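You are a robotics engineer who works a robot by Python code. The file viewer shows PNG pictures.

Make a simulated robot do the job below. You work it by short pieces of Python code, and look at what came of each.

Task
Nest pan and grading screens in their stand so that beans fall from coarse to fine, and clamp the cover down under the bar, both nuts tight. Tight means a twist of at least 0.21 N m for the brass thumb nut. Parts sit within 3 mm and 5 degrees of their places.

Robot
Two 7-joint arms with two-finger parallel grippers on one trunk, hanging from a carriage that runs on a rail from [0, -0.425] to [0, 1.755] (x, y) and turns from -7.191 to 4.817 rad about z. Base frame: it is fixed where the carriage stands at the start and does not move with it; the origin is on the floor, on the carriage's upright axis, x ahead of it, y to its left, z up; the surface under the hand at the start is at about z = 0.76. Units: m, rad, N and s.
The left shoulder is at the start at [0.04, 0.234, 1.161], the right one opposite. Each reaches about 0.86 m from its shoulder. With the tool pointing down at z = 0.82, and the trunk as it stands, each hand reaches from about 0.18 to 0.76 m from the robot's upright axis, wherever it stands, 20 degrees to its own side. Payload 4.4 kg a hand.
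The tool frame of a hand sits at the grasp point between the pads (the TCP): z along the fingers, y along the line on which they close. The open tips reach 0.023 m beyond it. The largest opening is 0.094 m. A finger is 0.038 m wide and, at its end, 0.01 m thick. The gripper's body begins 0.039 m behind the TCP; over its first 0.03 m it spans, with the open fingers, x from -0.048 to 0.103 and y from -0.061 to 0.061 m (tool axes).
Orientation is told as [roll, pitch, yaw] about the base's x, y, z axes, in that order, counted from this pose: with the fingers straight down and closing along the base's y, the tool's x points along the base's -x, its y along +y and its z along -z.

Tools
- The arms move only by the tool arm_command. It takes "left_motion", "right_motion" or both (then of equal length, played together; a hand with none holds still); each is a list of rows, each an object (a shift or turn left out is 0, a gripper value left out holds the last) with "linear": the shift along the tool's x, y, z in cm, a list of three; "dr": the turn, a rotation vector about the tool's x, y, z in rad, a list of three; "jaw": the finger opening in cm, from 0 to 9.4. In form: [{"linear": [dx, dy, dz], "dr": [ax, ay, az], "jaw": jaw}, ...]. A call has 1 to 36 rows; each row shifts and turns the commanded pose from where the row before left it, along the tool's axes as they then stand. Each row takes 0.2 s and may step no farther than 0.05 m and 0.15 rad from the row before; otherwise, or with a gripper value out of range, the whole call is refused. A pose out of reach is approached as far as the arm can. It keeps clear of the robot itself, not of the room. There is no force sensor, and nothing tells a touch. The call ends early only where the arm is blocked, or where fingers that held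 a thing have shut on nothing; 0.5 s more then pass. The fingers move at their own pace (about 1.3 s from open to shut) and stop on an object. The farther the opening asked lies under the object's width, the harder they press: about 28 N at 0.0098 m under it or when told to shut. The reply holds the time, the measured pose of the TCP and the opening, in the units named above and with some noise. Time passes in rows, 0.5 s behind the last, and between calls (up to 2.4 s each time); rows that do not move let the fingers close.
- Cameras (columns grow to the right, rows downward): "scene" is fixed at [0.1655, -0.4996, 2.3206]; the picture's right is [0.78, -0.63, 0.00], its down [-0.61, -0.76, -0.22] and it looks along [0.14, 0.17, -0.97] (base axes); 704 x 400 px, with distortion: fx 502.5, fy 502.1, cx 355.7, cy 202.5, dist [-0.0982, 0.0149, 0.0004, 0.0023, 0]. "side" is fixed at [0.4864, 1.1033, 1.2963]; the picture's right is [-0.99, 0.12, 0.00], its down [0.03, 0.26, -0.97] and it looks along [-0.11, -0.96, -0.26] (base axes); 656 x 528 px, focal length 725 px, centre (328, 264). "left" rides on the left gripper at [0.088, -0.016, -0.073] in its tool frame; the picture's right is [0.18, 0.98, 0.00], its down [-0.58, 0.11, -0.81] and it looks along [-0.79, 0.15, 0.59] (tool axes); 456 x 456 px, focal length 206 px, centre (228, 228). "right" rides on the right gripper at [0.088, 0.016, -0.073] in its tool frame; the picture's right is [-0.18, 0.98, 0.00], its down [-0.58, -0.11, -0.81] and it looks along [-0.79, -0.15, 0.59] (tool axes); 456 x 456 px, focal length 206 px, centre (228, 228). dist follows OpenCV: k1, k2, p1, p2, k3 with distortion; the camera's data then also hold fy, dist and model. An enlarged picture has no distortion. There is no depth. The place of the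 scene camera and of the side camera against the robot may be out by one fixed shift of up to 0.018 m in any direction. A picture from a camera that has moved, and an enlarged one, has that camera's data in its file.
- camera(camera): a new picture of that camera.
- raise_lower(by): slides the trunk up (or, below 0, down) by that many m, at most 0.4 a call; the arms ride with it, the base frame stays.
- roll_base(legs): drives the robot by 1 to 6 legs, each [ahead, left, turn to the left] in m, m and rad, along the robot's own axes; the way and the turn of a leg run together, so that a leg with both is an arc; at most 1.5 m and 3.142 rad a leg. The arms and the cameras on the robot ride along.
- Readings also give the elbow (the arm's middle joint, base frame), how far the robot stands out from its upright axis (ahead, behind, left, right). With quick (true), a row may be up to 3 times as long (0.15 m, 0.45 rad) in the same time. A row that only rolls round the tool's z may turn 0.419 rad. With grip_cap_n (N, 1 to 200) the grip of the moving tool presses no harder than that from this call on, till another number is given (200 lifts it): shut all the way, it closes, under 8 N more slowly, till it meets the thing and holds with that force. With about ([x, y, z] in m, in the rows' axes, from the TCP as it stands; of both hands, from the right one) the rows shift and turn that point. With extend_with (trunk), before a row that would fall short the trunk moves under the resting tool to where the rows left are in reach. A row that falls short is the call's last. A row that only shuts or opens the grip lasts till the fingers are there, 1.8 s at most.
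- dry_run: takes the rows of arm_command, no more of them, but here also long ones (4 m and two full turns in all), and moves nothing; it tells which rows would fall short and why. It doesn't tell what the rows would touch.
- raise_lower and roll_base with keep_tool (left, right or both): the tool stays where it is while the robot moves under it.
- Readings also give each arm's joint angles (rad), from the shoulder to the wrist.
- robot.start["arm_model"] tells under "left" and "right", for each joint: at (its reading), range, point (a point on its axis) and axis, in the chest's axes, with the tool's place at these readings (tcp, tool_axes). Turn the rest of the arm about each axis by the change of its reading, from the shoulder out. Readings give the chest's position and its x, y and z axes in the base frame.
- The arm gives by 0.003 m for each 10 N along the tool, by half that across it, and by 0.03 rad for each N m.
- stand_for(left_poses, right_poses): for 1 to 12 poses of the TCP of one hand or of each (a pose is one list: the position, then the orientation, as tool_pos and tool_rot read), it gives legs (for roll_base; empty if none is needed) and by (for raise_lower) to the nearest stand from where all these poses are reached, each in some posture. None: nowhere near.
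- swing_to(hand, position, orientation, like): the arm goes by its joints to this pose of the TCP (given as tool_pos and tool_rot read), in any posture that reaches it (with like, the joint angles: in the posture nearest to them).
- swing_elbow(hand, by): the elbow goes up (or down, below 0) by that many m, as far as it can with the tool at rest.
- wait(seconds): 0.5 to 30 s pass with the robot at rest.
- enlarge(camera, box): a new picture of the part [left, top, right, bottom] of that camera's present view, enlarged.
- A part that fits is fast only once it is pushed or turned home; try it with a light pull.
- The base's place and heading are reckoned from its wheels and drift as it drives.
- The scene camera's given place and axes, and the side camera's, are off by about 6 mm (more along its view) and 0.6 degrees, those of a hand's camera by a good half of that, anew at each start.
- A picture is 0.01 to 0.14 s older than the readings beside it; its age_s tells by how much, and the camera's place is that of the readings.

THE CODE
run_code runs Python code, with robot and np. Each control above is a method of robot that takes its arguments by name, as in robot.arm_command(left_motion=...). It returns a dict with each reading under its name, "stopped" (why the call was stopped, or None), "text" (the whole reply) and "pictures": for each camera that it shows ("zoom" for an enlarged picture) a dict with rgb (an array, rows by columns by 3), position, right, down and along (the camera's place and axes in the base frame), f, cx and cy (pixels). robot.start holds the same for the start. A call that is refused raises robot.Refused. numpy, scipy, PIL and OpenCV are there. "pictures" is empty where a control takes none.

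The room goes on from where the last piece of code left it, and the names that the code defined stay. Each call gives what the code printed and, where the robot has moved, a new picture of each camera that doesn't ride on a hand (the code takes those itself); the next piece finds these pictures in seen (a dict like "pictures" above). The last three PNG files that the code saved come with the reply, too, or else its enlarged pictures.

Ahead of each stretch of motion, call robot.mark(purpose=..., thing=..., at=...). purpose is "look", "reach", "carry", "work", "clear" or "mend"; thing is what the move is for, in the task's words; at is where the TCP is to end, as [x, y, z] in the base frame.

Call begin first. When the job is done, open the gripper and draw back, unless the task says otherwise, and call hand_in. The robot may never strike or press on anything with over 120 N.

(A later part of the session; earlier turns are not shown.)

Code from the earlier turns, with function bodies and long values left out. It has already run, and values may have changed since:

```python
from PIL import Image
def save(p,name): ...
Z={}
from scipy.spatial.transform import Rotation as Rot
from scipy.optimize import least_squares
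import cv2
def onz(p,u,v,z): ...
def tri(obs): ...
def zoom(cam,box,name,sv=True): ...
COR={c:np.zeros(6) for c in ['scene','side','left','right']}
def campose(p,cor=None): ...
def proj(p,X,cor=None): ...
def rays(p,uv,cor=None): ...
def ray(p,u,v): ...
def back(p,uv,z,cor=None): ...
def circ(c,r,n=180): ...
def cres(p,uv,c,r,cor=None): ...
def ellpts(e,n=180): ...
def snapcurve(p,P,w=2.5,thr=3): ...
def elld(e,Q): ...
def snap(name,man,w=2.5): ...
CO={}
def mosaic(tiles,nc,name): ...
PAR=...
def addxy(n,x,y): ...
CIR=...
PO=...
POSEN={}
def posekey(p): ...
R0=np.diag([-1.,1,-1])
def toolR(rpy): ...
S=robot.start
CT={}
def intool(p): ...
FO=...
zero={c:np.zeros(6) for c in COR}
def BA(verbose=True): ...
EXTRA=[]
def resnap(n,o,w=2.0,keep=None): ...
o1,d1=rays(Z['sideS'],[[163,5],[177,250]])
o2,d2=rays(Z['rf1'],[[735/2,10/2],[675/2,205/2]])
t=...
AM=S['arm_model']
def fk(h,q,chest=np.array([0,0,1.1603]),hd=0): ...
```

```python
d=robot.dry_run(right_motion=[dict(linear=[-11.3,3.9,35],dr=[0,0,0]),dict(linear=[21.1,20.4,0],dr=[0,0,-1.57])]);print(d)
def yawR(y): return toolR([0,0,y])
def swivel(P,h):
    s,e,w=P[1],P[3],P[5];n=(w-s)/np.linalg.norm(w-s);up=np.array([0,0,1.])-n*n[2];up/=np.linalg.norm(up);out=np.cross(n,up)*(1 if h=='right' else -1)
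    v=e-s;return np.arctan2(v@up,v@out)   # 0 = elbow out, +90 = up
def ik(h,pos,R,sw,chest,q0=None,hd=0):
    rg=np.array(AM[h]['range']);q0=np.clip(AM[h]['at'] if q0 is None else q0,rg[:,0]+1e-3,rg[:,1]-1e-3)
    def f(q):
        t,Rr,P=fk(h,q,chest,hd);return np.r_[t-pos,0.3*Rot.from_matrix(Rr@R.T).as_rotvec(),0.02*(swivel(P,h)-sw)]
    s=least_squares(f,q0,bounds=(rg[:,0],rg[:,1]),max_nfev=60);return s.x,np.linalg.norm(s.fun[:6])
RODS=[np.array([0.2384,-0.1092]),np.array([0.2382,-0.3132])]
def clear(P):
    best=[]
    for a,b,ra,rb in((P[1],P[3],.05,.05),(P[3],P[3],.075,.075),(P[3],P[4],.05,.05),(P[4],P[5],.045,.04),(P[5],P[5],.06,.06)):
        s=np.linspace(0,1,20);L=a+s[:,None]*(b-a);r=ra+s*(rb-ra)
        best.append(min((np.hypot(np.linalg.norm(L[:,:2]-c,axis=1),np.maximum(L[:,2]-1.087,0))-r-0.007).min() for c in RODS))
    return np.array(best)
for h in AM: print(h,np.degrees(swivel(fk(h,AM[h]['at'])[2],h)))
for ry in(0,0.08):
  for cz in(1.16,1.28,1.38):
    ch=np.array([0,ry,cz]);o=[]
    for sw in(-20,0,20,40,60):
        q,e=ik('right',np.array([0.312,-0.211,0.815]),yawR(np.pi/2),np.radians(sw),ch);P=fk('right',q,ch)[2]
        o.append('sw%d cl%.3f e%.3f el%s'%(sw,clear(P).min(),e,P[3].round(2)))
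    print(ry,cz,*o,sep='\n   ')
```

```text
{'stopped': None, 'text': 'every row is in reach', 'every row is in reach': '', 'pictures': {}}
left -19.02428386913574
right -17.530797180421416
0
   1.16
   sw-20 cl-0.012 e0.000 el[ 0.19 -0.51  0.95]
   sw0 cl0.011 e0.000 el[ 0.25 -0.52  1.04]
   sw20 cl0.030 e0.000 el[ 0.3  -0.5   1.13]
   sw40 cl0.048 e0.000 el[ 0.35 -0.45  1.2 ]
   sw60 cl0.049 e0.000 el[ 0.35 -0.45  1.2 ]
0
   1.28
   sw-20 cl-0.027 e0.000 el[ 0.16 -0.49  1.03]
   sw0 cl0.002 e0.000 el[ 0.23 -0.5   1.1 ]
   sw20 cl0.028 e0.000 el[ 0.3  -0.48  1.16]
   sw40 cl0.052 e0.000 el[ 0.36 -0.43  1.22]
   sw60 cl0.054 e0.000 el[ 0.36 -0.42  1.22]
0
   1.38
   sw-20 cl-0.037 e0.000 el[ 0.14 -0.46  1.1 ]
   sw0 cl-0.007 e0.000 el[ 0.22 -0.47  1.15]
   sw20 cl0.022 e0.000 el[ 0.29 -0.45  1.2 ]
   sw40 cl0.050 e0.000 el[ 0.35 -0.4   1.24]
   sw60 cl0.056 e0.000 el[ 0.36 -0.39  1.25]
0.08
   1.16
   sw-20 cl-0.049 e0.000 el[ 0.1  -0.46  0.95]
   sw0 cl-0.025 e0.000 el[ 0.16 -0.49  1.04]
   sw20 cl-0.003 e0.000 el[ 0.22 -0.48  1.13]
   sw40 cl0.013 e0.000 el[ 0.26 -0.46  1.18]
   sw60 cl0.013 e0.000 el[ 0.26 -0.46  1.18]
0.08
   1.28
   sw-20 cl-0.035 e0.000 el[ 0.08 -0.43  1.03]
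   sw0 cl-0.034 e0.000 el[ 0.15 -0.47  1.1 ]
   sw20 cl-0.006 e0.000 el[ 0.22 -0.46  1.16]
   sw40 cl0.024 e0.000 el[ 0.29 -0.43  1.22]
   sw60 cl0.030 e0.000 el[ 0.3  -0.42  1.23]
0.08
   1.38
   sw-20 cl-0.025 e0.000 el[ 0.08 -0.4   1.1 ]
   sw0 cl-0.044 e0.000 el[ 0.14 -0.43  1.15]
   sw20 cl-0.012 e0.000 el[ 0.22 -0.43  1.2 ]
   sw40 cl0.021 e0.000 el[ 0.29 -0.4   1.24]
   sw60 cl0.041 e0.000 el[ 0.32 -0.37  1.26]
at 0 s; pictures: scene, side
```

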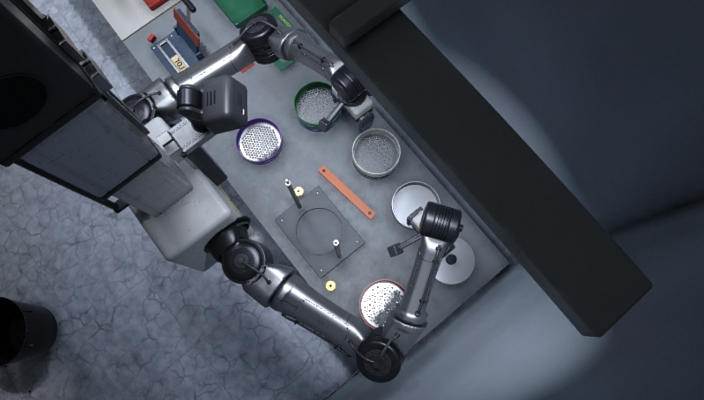

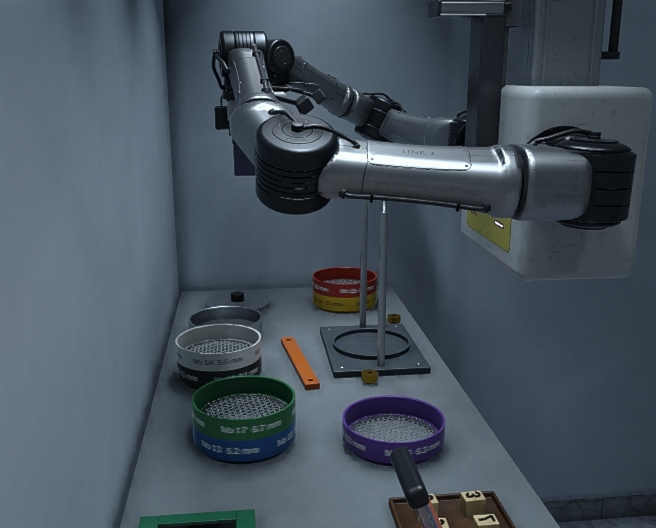

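```python
def C3(n,z): return np.array([PAR[n+'x'],PAR[n+'y'],PAR[z] if isinstance(z,str) else z])
def cp(p): return {p['cam']:COR[p['cam']]+POSEN.get(posekey(p),0)}
def rad(n,uv,c): return np.linalg.norm(back(Z[n],uv,c[2],cp(Z[n]))[:,:2]-c[:2],axis=1)
def oncyl(n,uv,c,r,far=False):
    o,d=rays(Z[n],uv,cp(Z[n]));out=[]
    for e in d:
        a=e[:2]@e[:2];w=o[:2]-c[:2];b=2*w@e[:2];k=w@w-r*r;D=np.sqrt(max(b*b-4*a*k,0));t=(-b+(D if far else -D))/2/a;out.append((o+t*e)[2])
    return np.array(out)
c=C3('purple','z1');print('purple inner R',rad('purple',[[52,215],[591,230]],c),'outer',rad('purple',[[40,215],[604,230]],c))
print('purple inner wall foot',oncyl('purple',[[310,185]],c,0.073,True),'mesh edge',oncyl('purple',[[310,192]],c,0.069,True),'outer bottom',oncyl('purple',[[260,455]],c,0.0764),'skirt bottom',oncyl('purple',[[270,473]],c,0.071))
c=C3('red','z2');print('red/yellow',oncyl('red',[[260,197],[260,284],[260,371]],c,0.0764),oncyl('red',[[260,384]],c,0.071))
c=C3('pan','zpan');print('pan floor',oncyl('pan',[[300,271]],c,0.073,True),oncyl('r_pan',[[175,401],[300,335]],c,0.072,True))
ST=(C3('rod1',0)+C3('rod2',0))/2;print('stand',ST)
for z in(0.778,0.781,0.784):
    c=np.r_[ST[:2],z];print(z,'ring outer',rad('b',[[205.5,305],[461,308],[333,258.5],[330,352]],c),'inner',rad('b',[[210,305],[456,308],[333,261],[330,349]],c),rad('s_stand1',[[205,325],[445,325],[325,208.5]],c))
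def zat(n,uv,xy):
    o,d=rays(Z[n],uv,cp(Z[n]));return np.array([(o+e*((xy[:2]-o[:2])@e[:2])/(e[:2]@e[:2]))[2] for e in d])
print('plate corner',zat('b',[[209,403],[209,422]],C3('cornA',0)),zat('b',[[528,387],[528,407]],C3('cornB',0)))
c=C3('nut_near','znut');print('nut R',rad('b',[[299.5,405],[355,405],[319.5,404.5],[334.5,404.5]],c),oncyl('b',[[327,415],[327,440],[327,446]],c,0.0155))
c=C3('bar_hole_near','zbar');print('bar hole R',rad('b',[[122,429.5],[142,429.5]],c),'corners',back(Z['b'],[[114.5,445],[162,441],[33.5,290],[73,287.5]],c[2]));print(zat('b',[[114.5,463]],back(Z['b'],[[114.5,445]],c[2])[0]))
c=C3('rod1','zsh');print('rod R',rad('rodtop',[[352.5,204],[391,204],[362.5,204],[382,204]],c))
c=C3('cover','zknob');print('knob R',rad('pan',[[302,120],[382,120]],c),oncyl('pan',[[342,173]],c,0.0155))
for n,b in(('g1',[185,400,305,470]),('n1',[350,360,390,392]),('cv',[200,280,280,325])):
    p=zoom('side',b,n,False);Image.fromarray((255*(p['rgb']/255.)**0.5).astype(np.uint8)).save(n+'.png')
```

```text
purple inner R [0.0732 0.0729] outer [0.0764 0.0763]
purple inner wall foot [0.7701] mesh edge [0.7698] outer bottom [0.7673] skirt bottom [0.7594]
red/yellow [0.8313 0.8    0.7683] [0.7617]
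pan floor [0.7711] [0.7713 0.7623]
stand [ 0.2383 -0.2112  0.    ]
0.778 ring outer [0.0758 0.0772 0.0875 0.0683] inner [0.0732 0.0742 0.0829 0.0638] [0.0765 0.0765 0.0773]
0.781 ring outer [0.0757 0.0765 0.0792 0.0756] inner [0.073  0.0736 0.0746 0.0712] [0.0761 0.0766 0.0767]
0.784 ring outer [0.0764 0.0767 0.0709 0.083 ] inner [0.0737 0.0738 0.0664 0.0785] [0.0758 0.0766 0.076 ]
plate corner [0.7731 0.7619] [0.7737 0.7618]
nut R [0.015  0.015  0.0042 0.004 ] [0.7798 0.7654 0.7619]
bar hole R [0.0053 0.0054] corners [[ 0.3836 -0.0454  0.7721]
 [ 0.3583 -0.0474  0.7721]
 [ 0.413  -0.279   0.7721]
 [ 0.3885 -0.2805  0.7721]]
[0.7618]
rod R [0.0069 0.0071 0.0033 0.0038]
knob R [0.0159 0.0158] [0.7725]
at 0 s; pictures: g1.png, n1.png, cv.png
```

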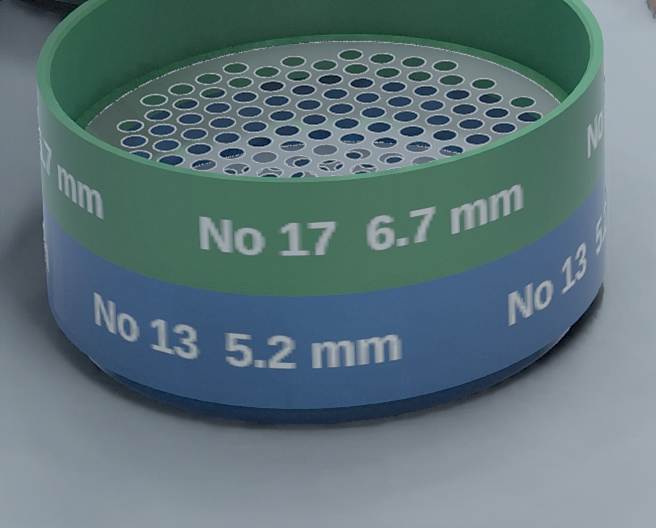

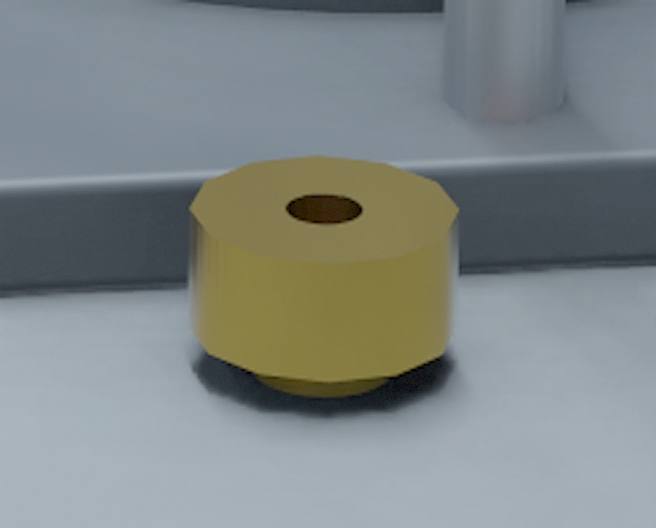

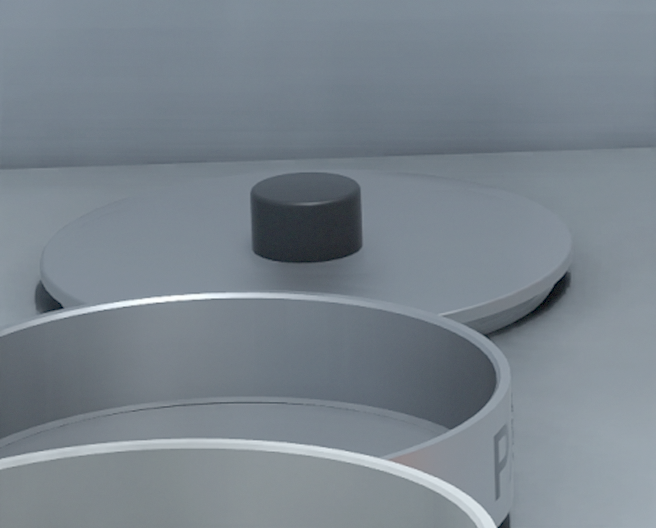

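```python
CMD={'left':dict(p=np.array([0.4732,-0.0892,1.1619]),r=np.zeros(3),jaw=9.4),'right':dict(p=np.array([0.4128,-0.4524,1.1633]),r=np.zeros(3),jaw=9.4)}
LAST=S;LOG=[]
def oriR(r): return Rot.from_rotvec([r[0],r[1],0]).as_matrix()@yawR(r[2])   # small world tilt, yaw
KR=0.33
def plan(h,wps,acc=0.5):
    """wps: dict(p,yaw(deg),tilt,jaw,v,b) -> list of (p,r,jaw), one per row"""
    c=CMD[h];N=[np.r_[c['p'],KR*c['r'],c['jaw']*1e-6]];V=[];B=[0]
    for w in wps:
        n=N[-1].copy()
        if 'p' in w:n[:3]=w['p']
        if 'd' in w:n[:3]+=w['d']
        if 'yaw' in w:n[5]=KR*np.radians(w['yaw'])
        if 'tilt' in w:n[3:5]=KR*np.array(w['tilt'])
        if 'jaw' in w:n[6]=w['jaw']*1e-6
        N.append(n);V.append(w.get('v',0.22));B.append(w.get('b',0.03))
    B[-1]=0;N=np.array(N);L=np.linalg.norm(np.diff(N,axis=0),axis=1);U=np.diff(N,axis=0)/np.maximum(L,1e-12)[:,None]
    for i in range(1,len(N)-1):B[i]=min(B[i],L[i-1]*(.5 if i>1 else .8),L[i]*(.5 if i<len(N)-2 else .8))
    P=[];VV=[]
    for i in range(len(L)):
        a=N[i]+U[i]*B[i];b=N[i+1]-U[i]*B[i+1];k=max(6,int(np.linalg.norm(b-a)/0.001))
        for t in np.linspace(0,1,k,endpoint=False):P.append(a+t*(b-a));VV.append(V[i])
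        if i+1<len(L) and B[i+1]>0:
            e=N[i+1]+U[i+1]*B[i+1]
            for t in np.linspace(0,1,30,endpoint=False):P.append((1-t)**2*b+2*t*(1-t)*N[i+1]+t*t*e);VV.append(min(V[i]+(V[i+1]-V[i])*t,np.sqrt(acc*2*B[i+1]/max(np.linalg.norm(U[i+1]-U[i]),.1))))
    P.append(N[-1]);VV.append(0);P=np.array(P);VV=np.array(VV,float);VV[0]=0;ds=np.linalg.norm(np.diff(P,axis=0),axis=1)
    for i in range(len(ds)):VV[i+1]=min(VV[i+1],np.sqrt(VV[i]**2+2*acc*ds[i]))
    for i in range(len(ds)-1,-1,-1):VV[i]=min(VV[i],np.sqrt(VV[i+1]**2+2*acc*ds[i]))
    T=np.r_[0,np.cumsum(2*ds/np.maximum(VV[1:]+VV[:-1],1e-9))];n=max(1,int(np.ceil(T[-1]/0.2)))
    ts=np.linspace(0,T[-1],n+1)[1:];Q=np.stack([np.interp(ts,T,P[:,k]) for k in range(7)],1)
    return [(q[:3],q[3:6]/KR,round(q[6]*1e6,2)) for q in Q]
def hold(path,jaw,n=1): return path+[(path[-1][0],path[-1][1],jaw)]*n
def here(h): c=CMD[h];return (c['p'].copy(),c['r'].copy(),c['jaw'])
def torows(h,path):
    p,r,j=here(h);R=oriR(r);rows=[]
    for q,s,k in path:
        Rn=oriR(s);row=dict(linear=[float(x) for x in 100*R.T@(q-p)],dr=[float(x) for x in Rot.from_matrix(R.T@Rn).as_rotvec().round(9)])
        if k!=j:row['jaw']=float(k)
        rows.append(row);p,R,j=q,Rn,k
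    return rows
def report(r,hands=('left','right')):
    global LAST;LAST=r;LOG.append((r,{h:here(h) for h in CMD}))
    print('t',r['time_s'],'stopped',r['stopped'],'chest',r['chest position'],'out',r['stands out'])
    for h in hands:
        q=r[h+'_joint angles'];P=fk(h,q,np.array(r['chest position']))[2]
        print(h,'pos',r[h+'_tool_pos'],'err mm',(1000*(np.array(r[h+'_tool_pos'])-CMD[h]['p'])).round(1),'rot',r[h+'_tool_rot'],'yawcmd %.3f'%CMD[h]['r'][2],'grip',r[h+'_grip_width'],'\n   q',q,'elbow',r[h+'_elbow'],'sw %.0f'%np.degrees(swivel(P,h)),'rodclear',clear(P).round(3))
    if r['stopped']:print(r['text'])
def go(left=None,right=None,dry=False,**kw):
    ps={h:p for h,p in(('left',left),('right',right)) if p};n=max(len(p) for p in ps.values())
    ps={h:p+[p[-1]]*(n-len(p)) for h,p in ps.items()}
    assert n<=36,n
    a={h+'_motion':torows(h,p) for h,p in ps.items()}
    d=robot.dry_run(**a)
    if dry or d['text']!='every row is in reach': print('DRY',n,d['text']);assert dry;return
    r=robot.arm_command(**a,**kw)
    for h,p in ps.items():CMD[h]=dict(p=p[-1][0].copy(),r=p[-1][1].copy(),jaw=p[-1][2])
    report(r,list(ps));assert not r['stopped'];return r
RG=0.0735
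def rimtcp(h,c,yaw,dz=0.002):
    ph=np.radians(yaw+(90 if h=='left' else -90));return np.array([c[0]+RG*np.cos(ph),c[1]+RG*np.sin(ph),c[2]+dz])
def survey(h,pos,yaw,cz,ry=0,sws=(-20,0,20,40)):
    ch=np.array([0,ry,cz]);print(h,np.round(pos,3),yaw,cz)
    for sw in sws:
        q,e=ik(h,np.array(pos),yawR(np.radians(yaw)),np.radians(sw),ch);P=fk(h,q,ch)[2]
        print('   sw%d'%round(np.degrees(swivel(P,h))),clear(P).round(3),'e%.3f'%e,P[3].round(2),q.round(2))
gp=rimtcp('right',C3('pan','zpan'),10);gg=rimtcp('left',C3('green','z2'),-20)
survey('right',gp+[0,0,.2],10,1.16);survey('right',gp+[0,0,.08],10,1.16);survey('right',gp,10,1.16);survey('right',gp,10,1.30);survey('left',gg,-20,1.16)
```

```text
right [ 0.538 -0.413  1.   ] 10 1.16
   sw-20 [0.068 0.143 0.165 0.181 0.258] e0.000 [ 0.25 -0.54  1.08] [ 1.13  1.01 -0.92  1.62  1.35 -1.84  0.33]
   sw0 [0.088 0.168 0.187 0.198 0.258] e0.000 [ 0.24 -0.55  1.16] [ 1.58  1.09 -1.57  1.62  1.57 -1.57  0.36]
   sw20 [0.105 0.19  0.207 0.214 0.258] e0.000 [ 0.25 -0.54  1.24] [ 2.03  1.01 -2.22  1.62  1.8  -1.31  0.33]
   sw34 [0.115 0.204 0.219 0.223 0.258] e0.000 [ 0.25 -0.51  1.29] [ 2.22  0.89 -2.57  1.62  1.98 -1.13  0.26]
right [ 0.538 -0.413  0.88 ] 10 1.16
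   sw-20 [0.065 0.13  0.151 0.166 0.249] e0.000 [ 0.23 -0.53  1.02] [ 0.85  0.95 -0.83  1.56  1.17 -1.68  0.27]
   sw0 [0.073 0.149 0.169 0.182 0.249] e0.000 [ 0.24 -0.54  1.09] [ 1.24  1.05 -1.42  1.56  1.41 -1.43  0.34]
   sw20 [0.08  0.157 0.177 0.189 0.249] e0.000 [ 0.26 -0.54  1.17] [ 1.68  1.01 -2.07  1.56  1.63 -1.17  0.35]
   sw40 [0.086 0.165 0.184 0.194 0.249] e0.000 [ 0.29 -0.51  1.23] [ 1.96  0.85 -2.56  1.56  1.9  -0.91  0.29]
right [ 0.538 -0.413  0.8  ] 10 1.16
   sw-20 [0.063 0.114 0.136 0.154 0.249] e0.000 [ 0.23 -0.51  0.98] [ 0.73  0.88 -0.82  1.46  1.08 -1.55  0.21]
   sw0 [0.062 0.134 0.157 0.174 0.249] e0.000 [ 0.25 -0.53  1.05] [ 1.05  0.98 -1.36  1.46  1.31 -1.32  0.3 ]
   sw20 [0.061 0.136 0.16  0.183 0.249] e0.000 [ 0.27 -0.53  1.12] [ 1.44  0.97 -1.95  1.46  1.55 -1.08  0.34]
   sw40 [0.06  0.135 0.159 0.183 0.249] e0.000 [ 0.31 -0.5   1.18] [ 1.72  0.84 -2.45  1.46  1.81 -0.83  0.3 ]
right [ 0.538 -0.413  0.8  ] 10 1.3
   sw-20 [0.056 0.066 0.091 0.125 0.249] e0.000 [ 0.23 -0.46  1.07] [ 0.63  0.71 -0.86  1.11  0.97 -1.28  0.07]
   sw0 [0.077 0.088 0.113 0.148 0.249] e0.000 [ 0.26 -0.48  1.12] [ 0.84  0.79 -1.31  1.11  1.23 -1.11  0.16]
   sw20 [0.094 0.108 0.133 0.163 0.249] e0.000 [ 0.29 -0.48  1.16] [ 1.09  0.8  -1.79  1.11  1.49 -0.92  0.21]
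   sw40 [0.108 0.124 0.149 0.175 0.249] e0.000 [ 0.32 -0.46  1.2 ] [ 1.3   0.72 -2.24  1.11  1.79 -0.72  0.19]
left [0.514 0.185 0.834] -20 1.16
   sw-20 [0.346 0.468 0.442 0.356 0.336] e0.000 [0.31 0.44 0.99] [ 0.96  0.65 -1.17  1.73  1.1  -1.64  0.62]
   sw0 [0.346 0.484 0.456 0.356 0.336] e0.000 [0.33 0.45 1.07] [ 1.27  0.69 -1.62  1.73  1.3  -1.38  0.72]
   sw20 [0.346 0.475 0.451 0.356 0.336] e0.000 [0.36 0.43 1.15] [ 1.57  0.63 -2.05  1.73  1.49 -1.1   0.77]
   sw40 [0.345 0.449 0.43  0.356 0.336] e0.000 [0.38 0.39 1.22] [ 1.8   0.47 -2.42  1.73  1.71 -0.82  0.76]
at 0 s; pictures: none, as the robot has not moved
```

```python
def withjaw(path,jaw,start=0): return [(p,r,(jaw if i>=start else j)) for i,(p,r,j) in enumerate(path)]
robot.mark(purpose='reach',thing='pan (right hand) and green 6.7 mm screen (left hand)',at=[float(x) for x in gp])
pr=withjaw(plan('right',[dict(p=gp+[-0.02,0,.24],yaw=8,b=0.1),dict(p=gp+[0,0,.075],yaw=10)]),3.5)
pl=withjaw(plan('left',[dict(p=gg+[0,0,.16],yaw=-20,b=0.08),dict(p=gg+[0,0,.075])]),3.5)
r=go(left=pl,right=pr);print(r['text'])
def shot(h,name,sc=2,gam=0.7):
    p=robot.camera(camera=h)['pictures'][h];p['cam']=h;Z[name]=p
    return cv2.resize((255*(p['rgb']/255.)**gam).astype(np.uint8),None,fx=sc,fy=sc,interpolation=cv2.INTER_CUBIC)
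mosaic([shot('left','l1'),shot('right','r1')],2,'m1.png')
```

```text
t 2.9 stopped None chest [-0.0, 0.0001, 1.1602] out [0.591, 0.094, 0.526, 0.614]
left pos [0.5125, 0.1851, 0.9091] err mm [-1.4  0.5  0.1] rot [-0.002, 0.0, -0.353] yawcmd -0.349 grip 0.0346 
   q [1.375, 0.721, -1.56, 1.805, 1.401, -1.489, 0.738] elbow [0.3337, 0.4599, 1.1022] sw -2 rodclear [0.346 0.494 0.463 0.356 0.336]
right pos [0.5382, -0.4128, 0.8744] err mm [ 0.2  0.3 -0.8] rot [0.0, 0.003, 0.171] yawcmd 0.175 grip 0.0351 
   q [1.22, 1.045, -1.417, 1.557, 1.4, -1.421, 0.337] elbow [0.2432, -0.5432, 1.0892] sw 0 rodclear [0.072 0.148 0.168 0.181 0.249]
time_s: 2.9
left_tool_pos: [0.5125, 0.1851, 0.9091]
left_tool_rot: [-0.002, 0.0, -0.353]
left_grip_width: 0.0346
left_joint angles: [1.375, 0.721, -1.56, 1.805, 1.401, -1.489, 0.738]
left_elbow: [0.3337, 0.4599, 1.1022]
right_tool_pos: [0.5382, -0.4128, 0.8744]
right_tool_rot: [0.0, 0.003, 0.171]
right_grip_width: 0.0351
right_joint angles: [1.22, 1.045, -1.417, 1.557, 1.4, -1.421, 0.337]
right_elbow: [0.2432, -0.5432, 1.0892]
left joints allow a turn about the tool's z of: [3.665, -2.269]
right joints allow a turn about the tool's z of: [2.618, -3.316]
trunk travel left (down, up): [-0.298, 0.472]
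robot x, y, heading: [-0.0009, -0.001, -0.003]
stands out: [0.591, 0.094, 0.526, 0.614]
chest position: [-0.0, 0.0001, 1.1602]
chest axes: [[1.0, 0.0, -0.0001], [0.0, 1.0, 0.0], [0.0001, 0.0, 1.0]]
at 3 s; pictures: scene, side, m1.png
```

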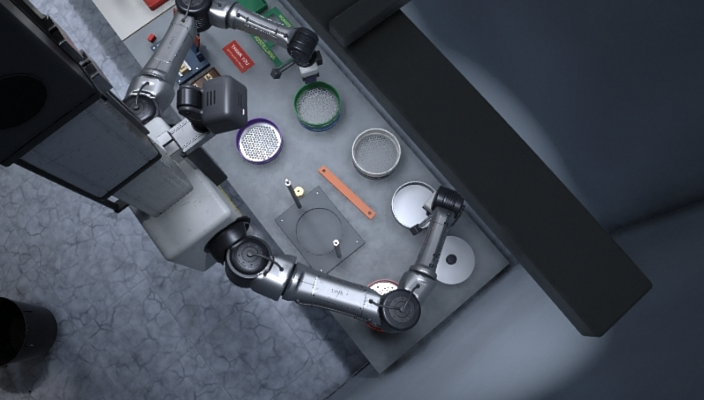

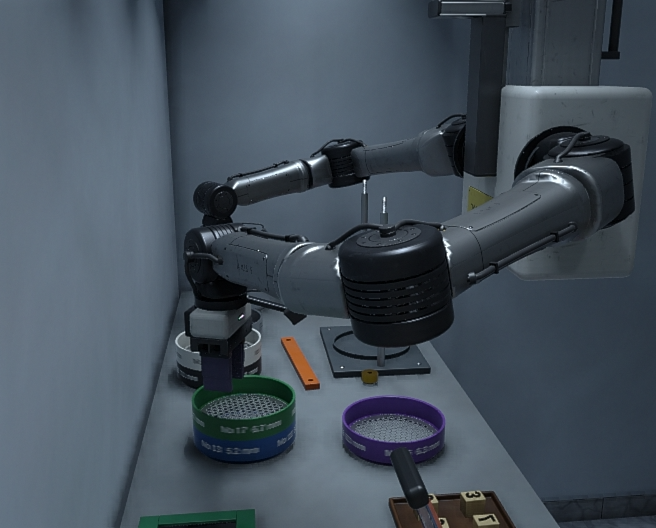

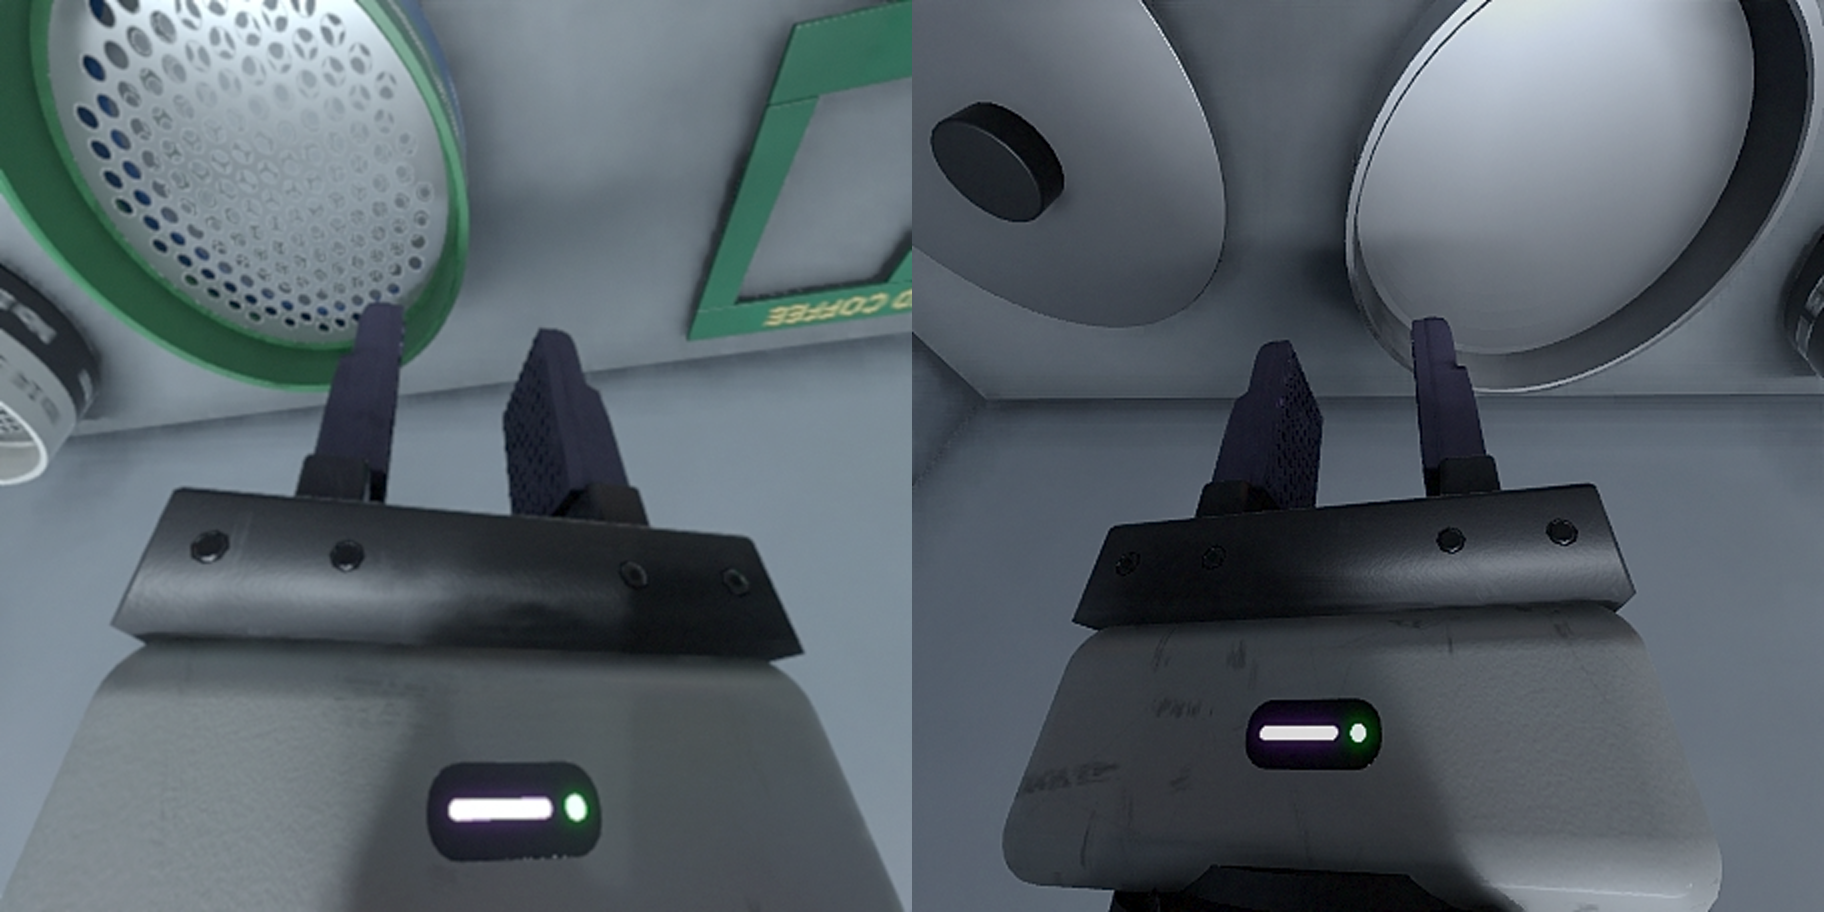

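```python
def overlay(n,curves,sc=2,gam=0.7,pts=None):
    p=Z[n];im=cv2.resize((255*(p['rgb']/255.)**gam).astype(np.uint8),None,fx=sc,fy=sc,interpolation=cv2.INTER_CUBIC)
    for X in curves:
        for q in proj(p,X,cp(p)):
            if abs(q).max()<5000:cv2.circle(im,(int(q[0]*sc),int(q[1]*sc)),1,(255,255,0),-1)
    if pts is not None:
        for q in pts:cv2.circle(im,(int(q[0]*sc),int(q[1]*sc)),1,(255,0,0),-1)
    return im
mosaic([overlay('l1',[circ(C3('green','z2'),PAR['R']),circ(C3('white','z2'),PAR['R'])]),overlay('r1',[circ(C3('pan','zpan'),PAR['R']),circ(C3('cover','zcov'),PAR['Rcov']),circ(C3('cover','zknob'),0.0158,40)])],2,'m1.png')
def gz(cam,box,n,gam=0.6): p=zoom(cam,box,n,False);return (255*(p['rgb']/255.)**gam).astype(np.uint8)
mosaic([gz('side',[340,165,410,221],'tips'),gz('side',[175,330,265,402],'lfing'),gz('scene',[260,70,380,138],'s_g2'),gz('scene',[390,228,510,296],'s_c2')],2,'m2.png')
print('handle',tri([(Z['sideS'],400,455),(Z['sc_ul'],400,37)]),tri([(Z['sideS'],417,497),(Z['sc_ul'],383,13)]))
for h,n in(('left','l1'),('right','r1')):
    p=Z[n];R=oriR(CMD[h]['r']);print(h,R.T@(p['position']-CMD[h]['p']),R.T@p['along'],R.T@p['right'])
```

```text
handle (array([0.3516, 0.5579, 0.976 ]), [np.float64(0.0015798829769110875), np.float64(0.0015798829769110582)]) (array([0.3534, 0.6167, 0.9725]), [np.float64(0.001082175547427554), np.float64(0.001082175547427535)])
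left [ 0.087  -0.018  -0.0727] [-0.7927  0.1455  0.5919] [0.1816 0.9834 0.0014]
right [ 0.089   0.0168 -0.0724] [-0.7897 -0.1488  0.5952] [-0.1849  0.9827  0.0004]
at 3 s; pictures: m1.png, m2.png
```

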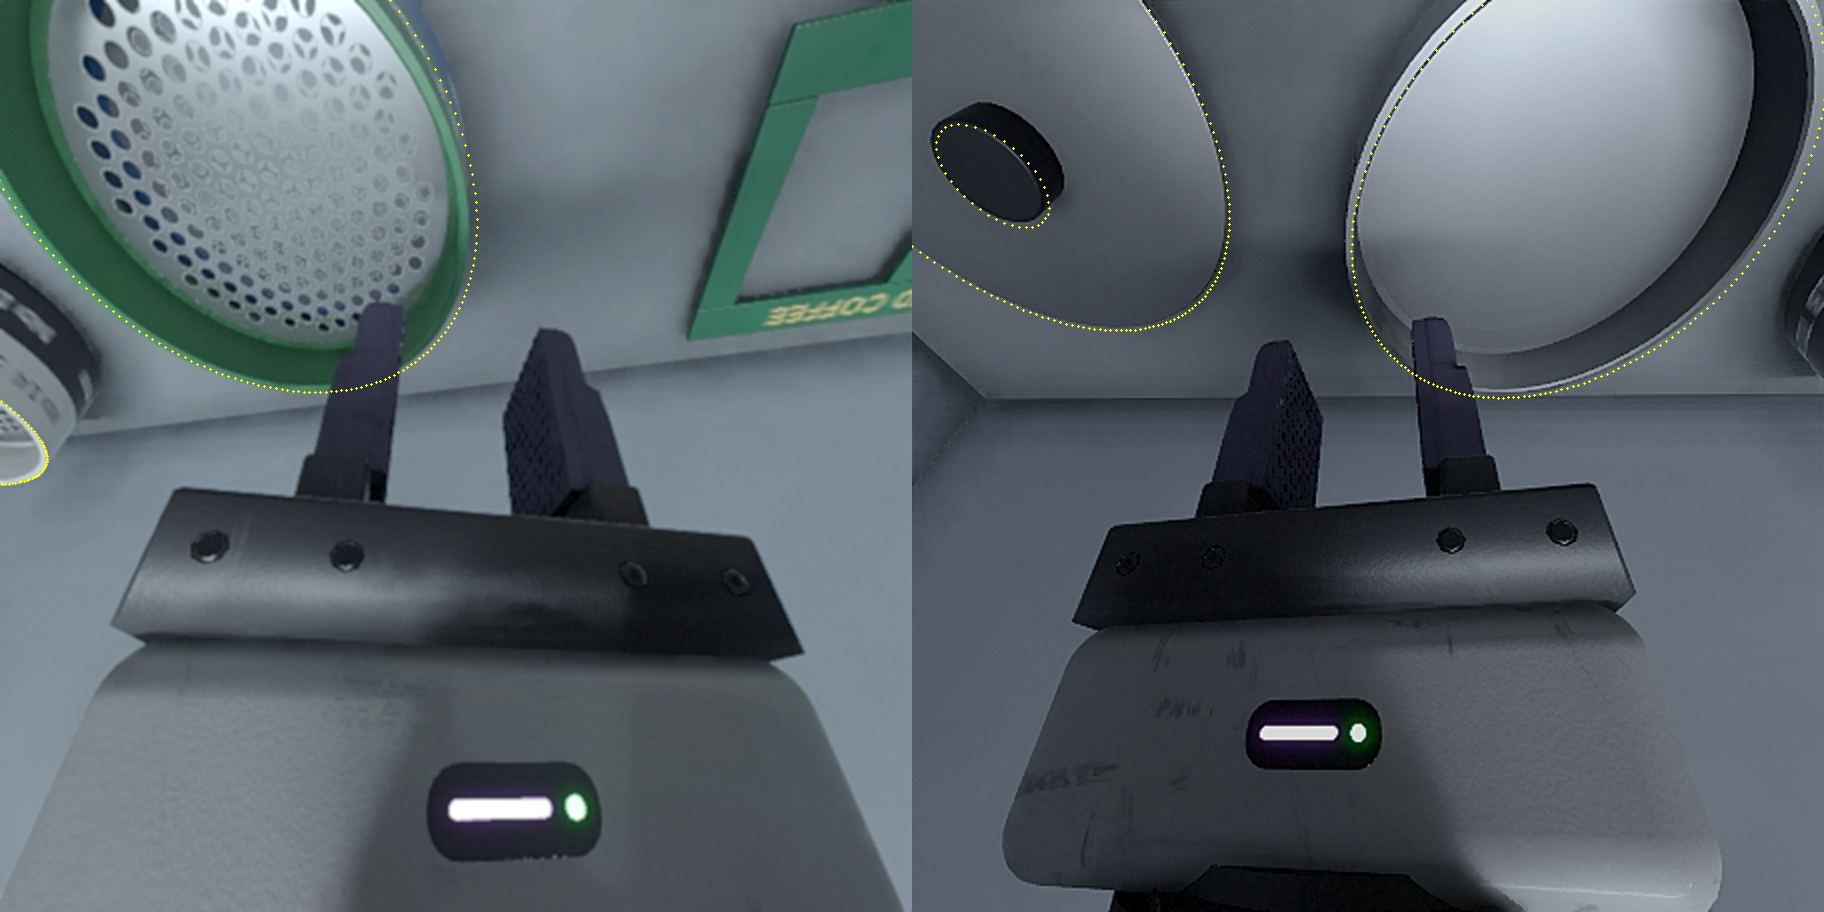

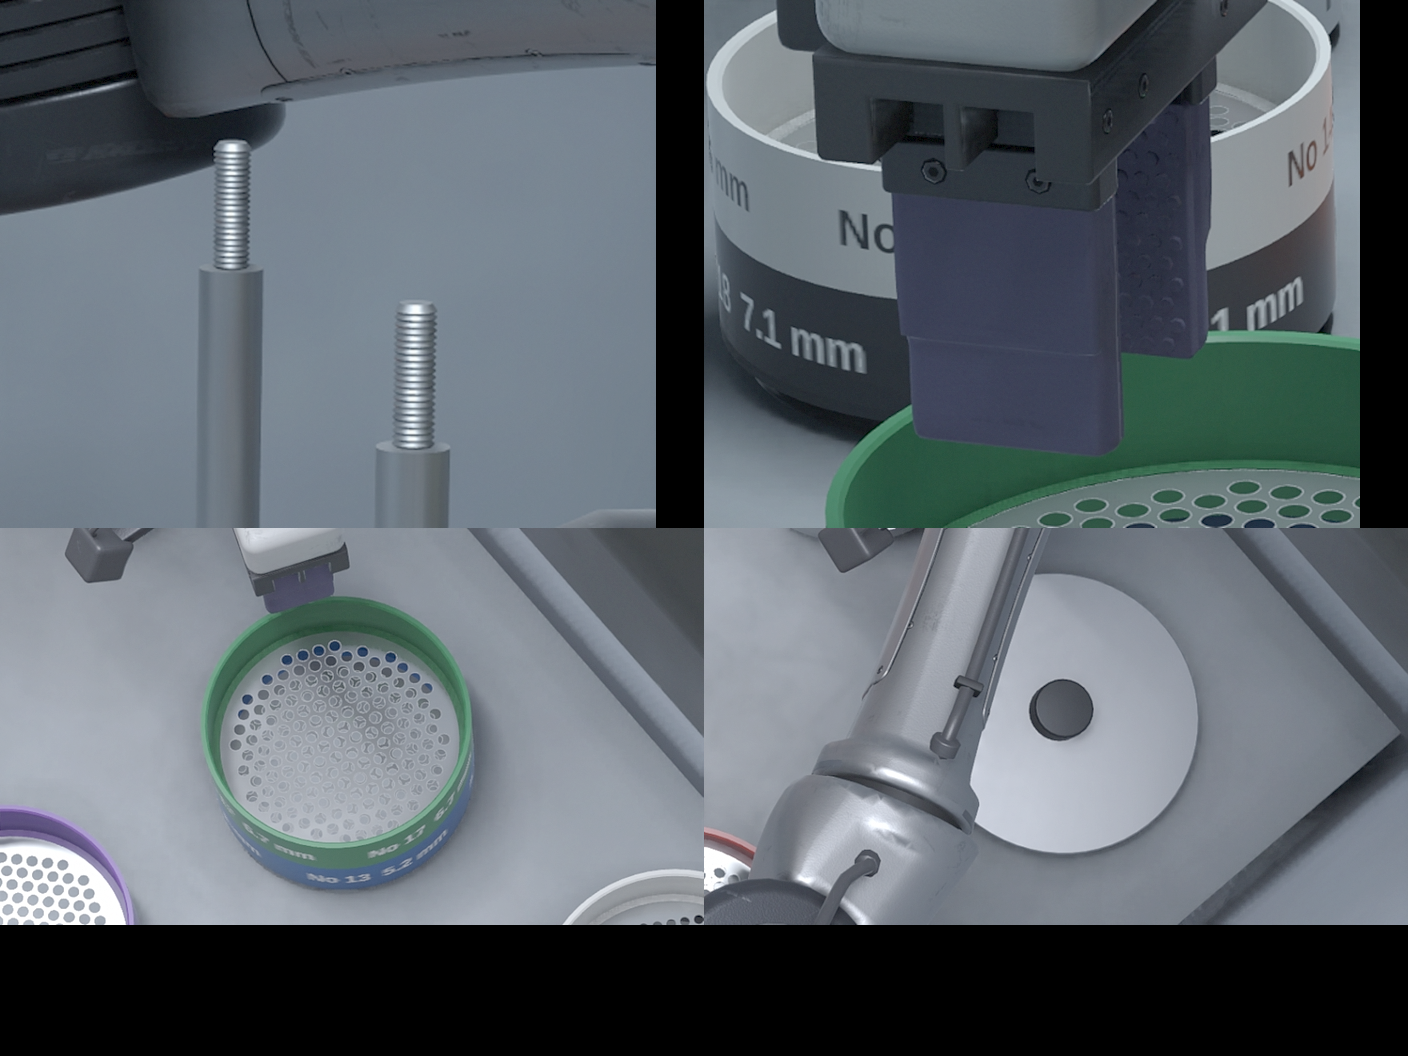

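```python
def fitcirc(n,Q,c,r,free=(0,1,2)):
    p=Z[n];c=np.array(c,float);free=list(free)
    def f(x):
        k=c.copy();k[free]=x;return cres(p,Q,k,r,cp(p))
    s=least_squares(f,c[free],loss='cauchy',f_scale=0.6,x_scale=0.001);c[free]=s.x;return c,s.fun
def snapman(n,man,c,r,keep=None,w=1.2,free=(0,1,2)):
    p=Z[n]
    if man is not None:c,_=fitcirc(n,np.array(man,float),c,r,free)
    for ww in(w,1.2):
        Q=snapcurve(p,proj(p,circ(c,r,240),cp(p)),ww)
        if keep is not None:Q=Q[keep(Q)]
        c,e=fitcirc(n,Q,c,r,free)
    return Q[abs(e)<0.8],c
Q1,c=snapman('l1',np.array([(362,0),(420,80),(458,160),(469,230),(450,315),(415,357),(310,391),(200,367),(100,305),(5,198)])/2,C3('green','z2'),PAR['R'],lambda Q:~((Q[:,0]>160)&(Q[:,0]<205)&(Q[:,1]>150)));print(c);CO[('l1','green')]=Q1
Q2,c=snapman('r1',(np.array([(1462,0),(1390,95),(1355,180),(1346,260),(1375,343),(1500,391),(1600,373),(1720,290),(1800,170),(1822,90)])-[912,0])/2,C3('pan','zpan'),PAR['R'],lambda Q:~((Q[:,0]>248)&(Q[:,0]<285)&(Q[:,1]>150)));print(c);CO[('r1','pan')]=Q2
Q3,c=snapman('r1',(np.array([(1141,0),(1195,90),(1225,190),(1215,270),(1170,318),(1110,326),(1020,305),(920,252)])-[912,0])/2,C3('cover','zcov'),PAR['Rcov']);print(c);CO[('r1','cover')]=Q3
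Q4,c=snapman('s_g2',None,C3('green','z2'),PAR['R'],w=2,free=(0,1));print(c);CO[('s_g2','green')]=Q4
Q5,c=snapman('s_c2',None,C3('cover','zcov'),PAR['Rcov'],lambda Q:Q[:,0]>330,w=2,free=(0,1));print(c);CO[('s_c2','cover')]=Q5
PO+=[('tips','rod2','ztip',232.5,141.5),('tips','rod2','zsh',231,267),('tips','rod1','ztip',417,302),('tips','rod1','zsh',413,446.5)]
# fingertip seen by the side camera
TO=[('lfing','l1',[0.0184,-0.0177,0.0229],1190-704,358.5)]
def toolpose(p,N):
    o,R=campose(p,{p['cam']:N.get(posekey(p),np.zeros(6))});ct=CT[p['cam']];Rc=np.array([ct['right'],ct['down'],ct['along']]).T
    Rt=R@Rc.T;return o-Rt@ct['position'],Rt
def ex1(P,C,N,rep):
    r=[]
    for n,hn,x,u,v in TO:
        t,R=toolpose(Z[hn],N);e=proj(Z[n],t+R@x,C)[0]-[u,v];r.append(e/2.5)
        if rep:print('tool',n,e)
    return np.concatenate(r)
EXTRA=[ex1];ex1(PAR,COR,POSEN,True)
BA()
mosaic([overlay('l1',[circ(C3('green','z2'),PAR['R'])],pts=Q1),overlay('r1',[circ(C3('pan','zpan'),PAR['R']),circ(C3('cover','zcov'),PAR['Rcov']),circ(C3('cover','zknob'),0.0158,40)],pts=np.r_[Q2,Q3])],2,'m1.png')
print(POSEN)
```

```text
[0.4895 0.1124 0.8305]
[ 0.5228 -0.3428  0.7989]
[ 0.4994 -0.542   0.7713]
[0.4889 0.1155 0.832 ]
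[ 0.5011 -0.5406  0.7725]
tool lfing [-0.3252 -5.1011]
r_pan pan 0.46 0.41 | l_pan pan 0.17 0.38 | s_wp pan 0.25 0.47 | pan pan -0.68 1.74 | r_white white 0.11 0.39 | l_white white -0.08 0.42 | s_wp white 0.07 0.23 | a white -0.03 0.52 | l_green green -0.64 1.74 | s_pg green 0.17 0.22 | a green -0.07 0.31 | s_pg purple -0.45 0.78 | purple purple 0.13 0.24 | s_red red 0.10 0.25 | red red -0.07 0.27 | r_cover cover -0.26 0.46 | s_pc cover 0.18 0.34 | l1 green -0.37 0.30 | r1 pan 0.42 0.29 | r1 cover 0.05 0.43 | s_g2 green 0.03 0.24 | s_c2 cover 0.20 0.27 | b cornA zplate [ 0.  -1.3]
b rod2 zplate [-0.4  2. ]
s_pc cover zknob [1.8 0.5]
s_stand1 barc zbar [ 0.  -1.3]
rf1 [-0.4 -0.7] rf1 [-0.2 -0.5] rf2 [-1.1 -1.4] rf2 [-0.2  2.5] rf2 [1.2 0.4] lf1 [0.1 1.7] lf1 [ 0.8 -1.5] lf1 [-0.4  1.4] lf2 [0.4 0.3] lf2 [0.8 0.4] lf2 [-0.7 -2.4] tool lfing [-0.3536 -0.0749]

R 0.0762(0.1); z2 0.8322(0.7); z1 0.7993(0.8); zpan 0.7985(0.7); zcov 0.7724(1.1); Rcov 0.0755(0.2); zriv 0.7749(0.8); znut 0.7796(0.8); zbar 0.7724(0.8); zplate 0.7742(0.8); zsh 1.0600(0.7); zknob 0.7897(0.8); ztip 1.0870(0.7); panx 0.5239(0.8); pany -0.3422(0.6); whitex 0.5318(0.7); whitey -0.1346(0.6); greenx 0.4885(0.7); greeny 0.1133(0.7); purplex 0.2685(0.8); purpley 0.1437(0.9); redx 0.2467(1.1); redy -0.5182(1.0); coverx 0.4990(1.1); covery -0.5416(0.8); bar_hole_nearx 0.3721(0.7); bar_hole_neary -0.0653(0.8); bar_hole_farx 0.3973(0.8); bar_hole_fary -0.2672(0.8); nut_nearx 0.2661(0.8); nut_neary -0.0698(0.9); nut_farx 0.1590(1.0); nut_fary -0.3679(1.1); rivAx 0.3096(0.8); rivAy -0.1107(0.8); rivBx 0.1662(0.9); rivBy -0.1101(1.0); rivCx 0.3092(0.9); rivCy -0.3138(0.9); rivDx 0.1654(1.0); rivDy -0.3132(1.0); rod1x 0.2380(0.8); rod1y -0.1105(0.8); rod2x 0.2373(0.9); rod2y -0.3141(0.9); cornAx 0.3271(0.8); cornAy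 -0.0932(0.9); cornBx 0.1493(0.9); cornBy -0.0926(1.0); barcx 0.4119(0.8); barcy -0.2812(0.7); fw 0.0184(0.2); fy 0.0474(0.3); fzt 0.0229(0.4); fzu -0.0278(0.5)
{'scene': array([-0.0117, -0.0009, -0.0124,  0.0046,  0.0021,  0.0076]), 'side': array([ 0.0026, -0.0006, -0.0046,  0.0022,  0.0032,  0.0001]), 'left': array([-0.0013,  0.0013,  0.0067,  0.0021, -0.0001,  0.0035]), 'right': array([ 0.003 ,  0.0009, -0.0055, -0.0037, -0.0069, -0.0004])}
{('left', np.float64(0.3865), np.float64(-0.1059), np.float64(1.2354)): array([-0.0008, -0.0005, -0.0002,  0.001 , -0.001 ,  0.0023]), ('right', np.float64(0.3251), np.float64(-0.4357), np.float64(1.2366)): array([-0.0002, -0.0001,  0.0002, -0.0001, -0.0005, -0.0002]), ('left', np.float64(0.426), np.float64(0.1974), np.float64(0.9817)): array([ 0.0004,  0.0002, -0.0004, -0.0002,  0.0002, -0.0001]), ('right', np.float64(0.4474), np.float64(-0.412), np.float64(0.9476)): array([ 0.0005,  0.0003,  0.0003, -0.0007,  0.0001, -0.0001])}
at 3 s; pictures: m1.png
```

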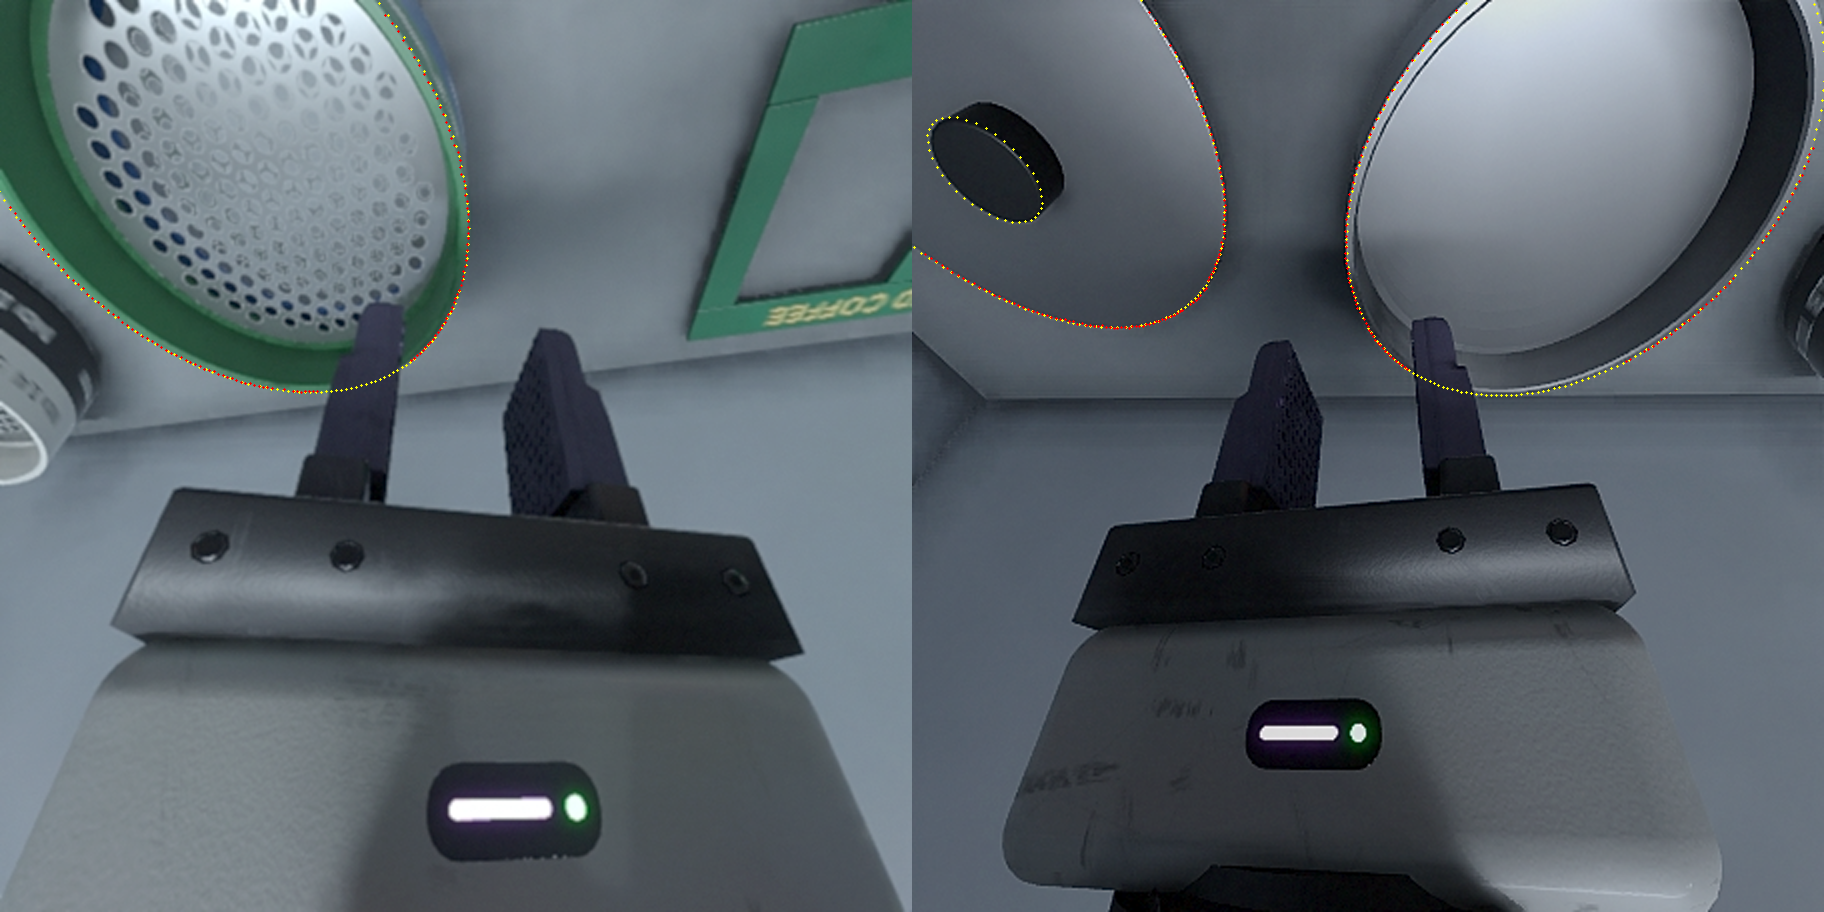

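```python
gp=rimtcp('right',C3('pan','zpan'),10,0.001);gg=rimtcp('left',C3('green','z2'),-20,0.001)
robot.mark(purpose='reach',thing='pan (right hand) and green 6.7 mm screen (left hand)',at=[float(x) for x in gp])
pr=plan('right',[dict(p=gp+[0,0,.03],v=.15),dict(p=gp,v=.08)]);pl=plan('left',[dict(p=gg+[0,0,.03],v=.15),dict(p=gg,v=.08)])
print(len(pr),len(pl))
r=go(left=hold(pl,0),right=hold(pr,0))
mosaic([shot('left','l2'),shot('right','r2')],2,'m1.png')
mosaic([overlay('l2',[circ(C3('green','z2'),PAR['R'])]),overlay('r2',[circ(C3('pan','zpan'),PAR['R'])])],2,'m1.png')
```

```text
5 5
t 5.3 stopped None chest [0.0001, 0.0001, 1.1602] out [0.589, 0.094, 0.516, 0.601]
left pos [0.5138, 0.1823, 0.8337] err mm [ 0.1 -0.1  0.5] rot [0.0, 0.0, -0.353] yawcmd -0.349 grip 0.005 
   q [1.257, 0.684, -1.6, 1.724, 1.292, -1.386, 0.716] elbow [0.3345, 0.445, 1.0647] sw -1 rodclear [0.346 0.482 0.455 0.354 0.334]
right pos [0.5374, -0.4151, 0.7997] err mm [ 0.8 -0.5  0.2] rot [0.0, 0.005, 0.171] yawcmd 0.175 grip 0.0054 
   q [1.101, 0.993, -1.436, 1.457, 1.344, -1.288, 0.307] elbow [0.2472, -0.5336, 1.0587] sw 3 rodclear [0.063 0.136 0.159 0.176 0.248]
at 5 s; pictures: scene, side, m1.png
```

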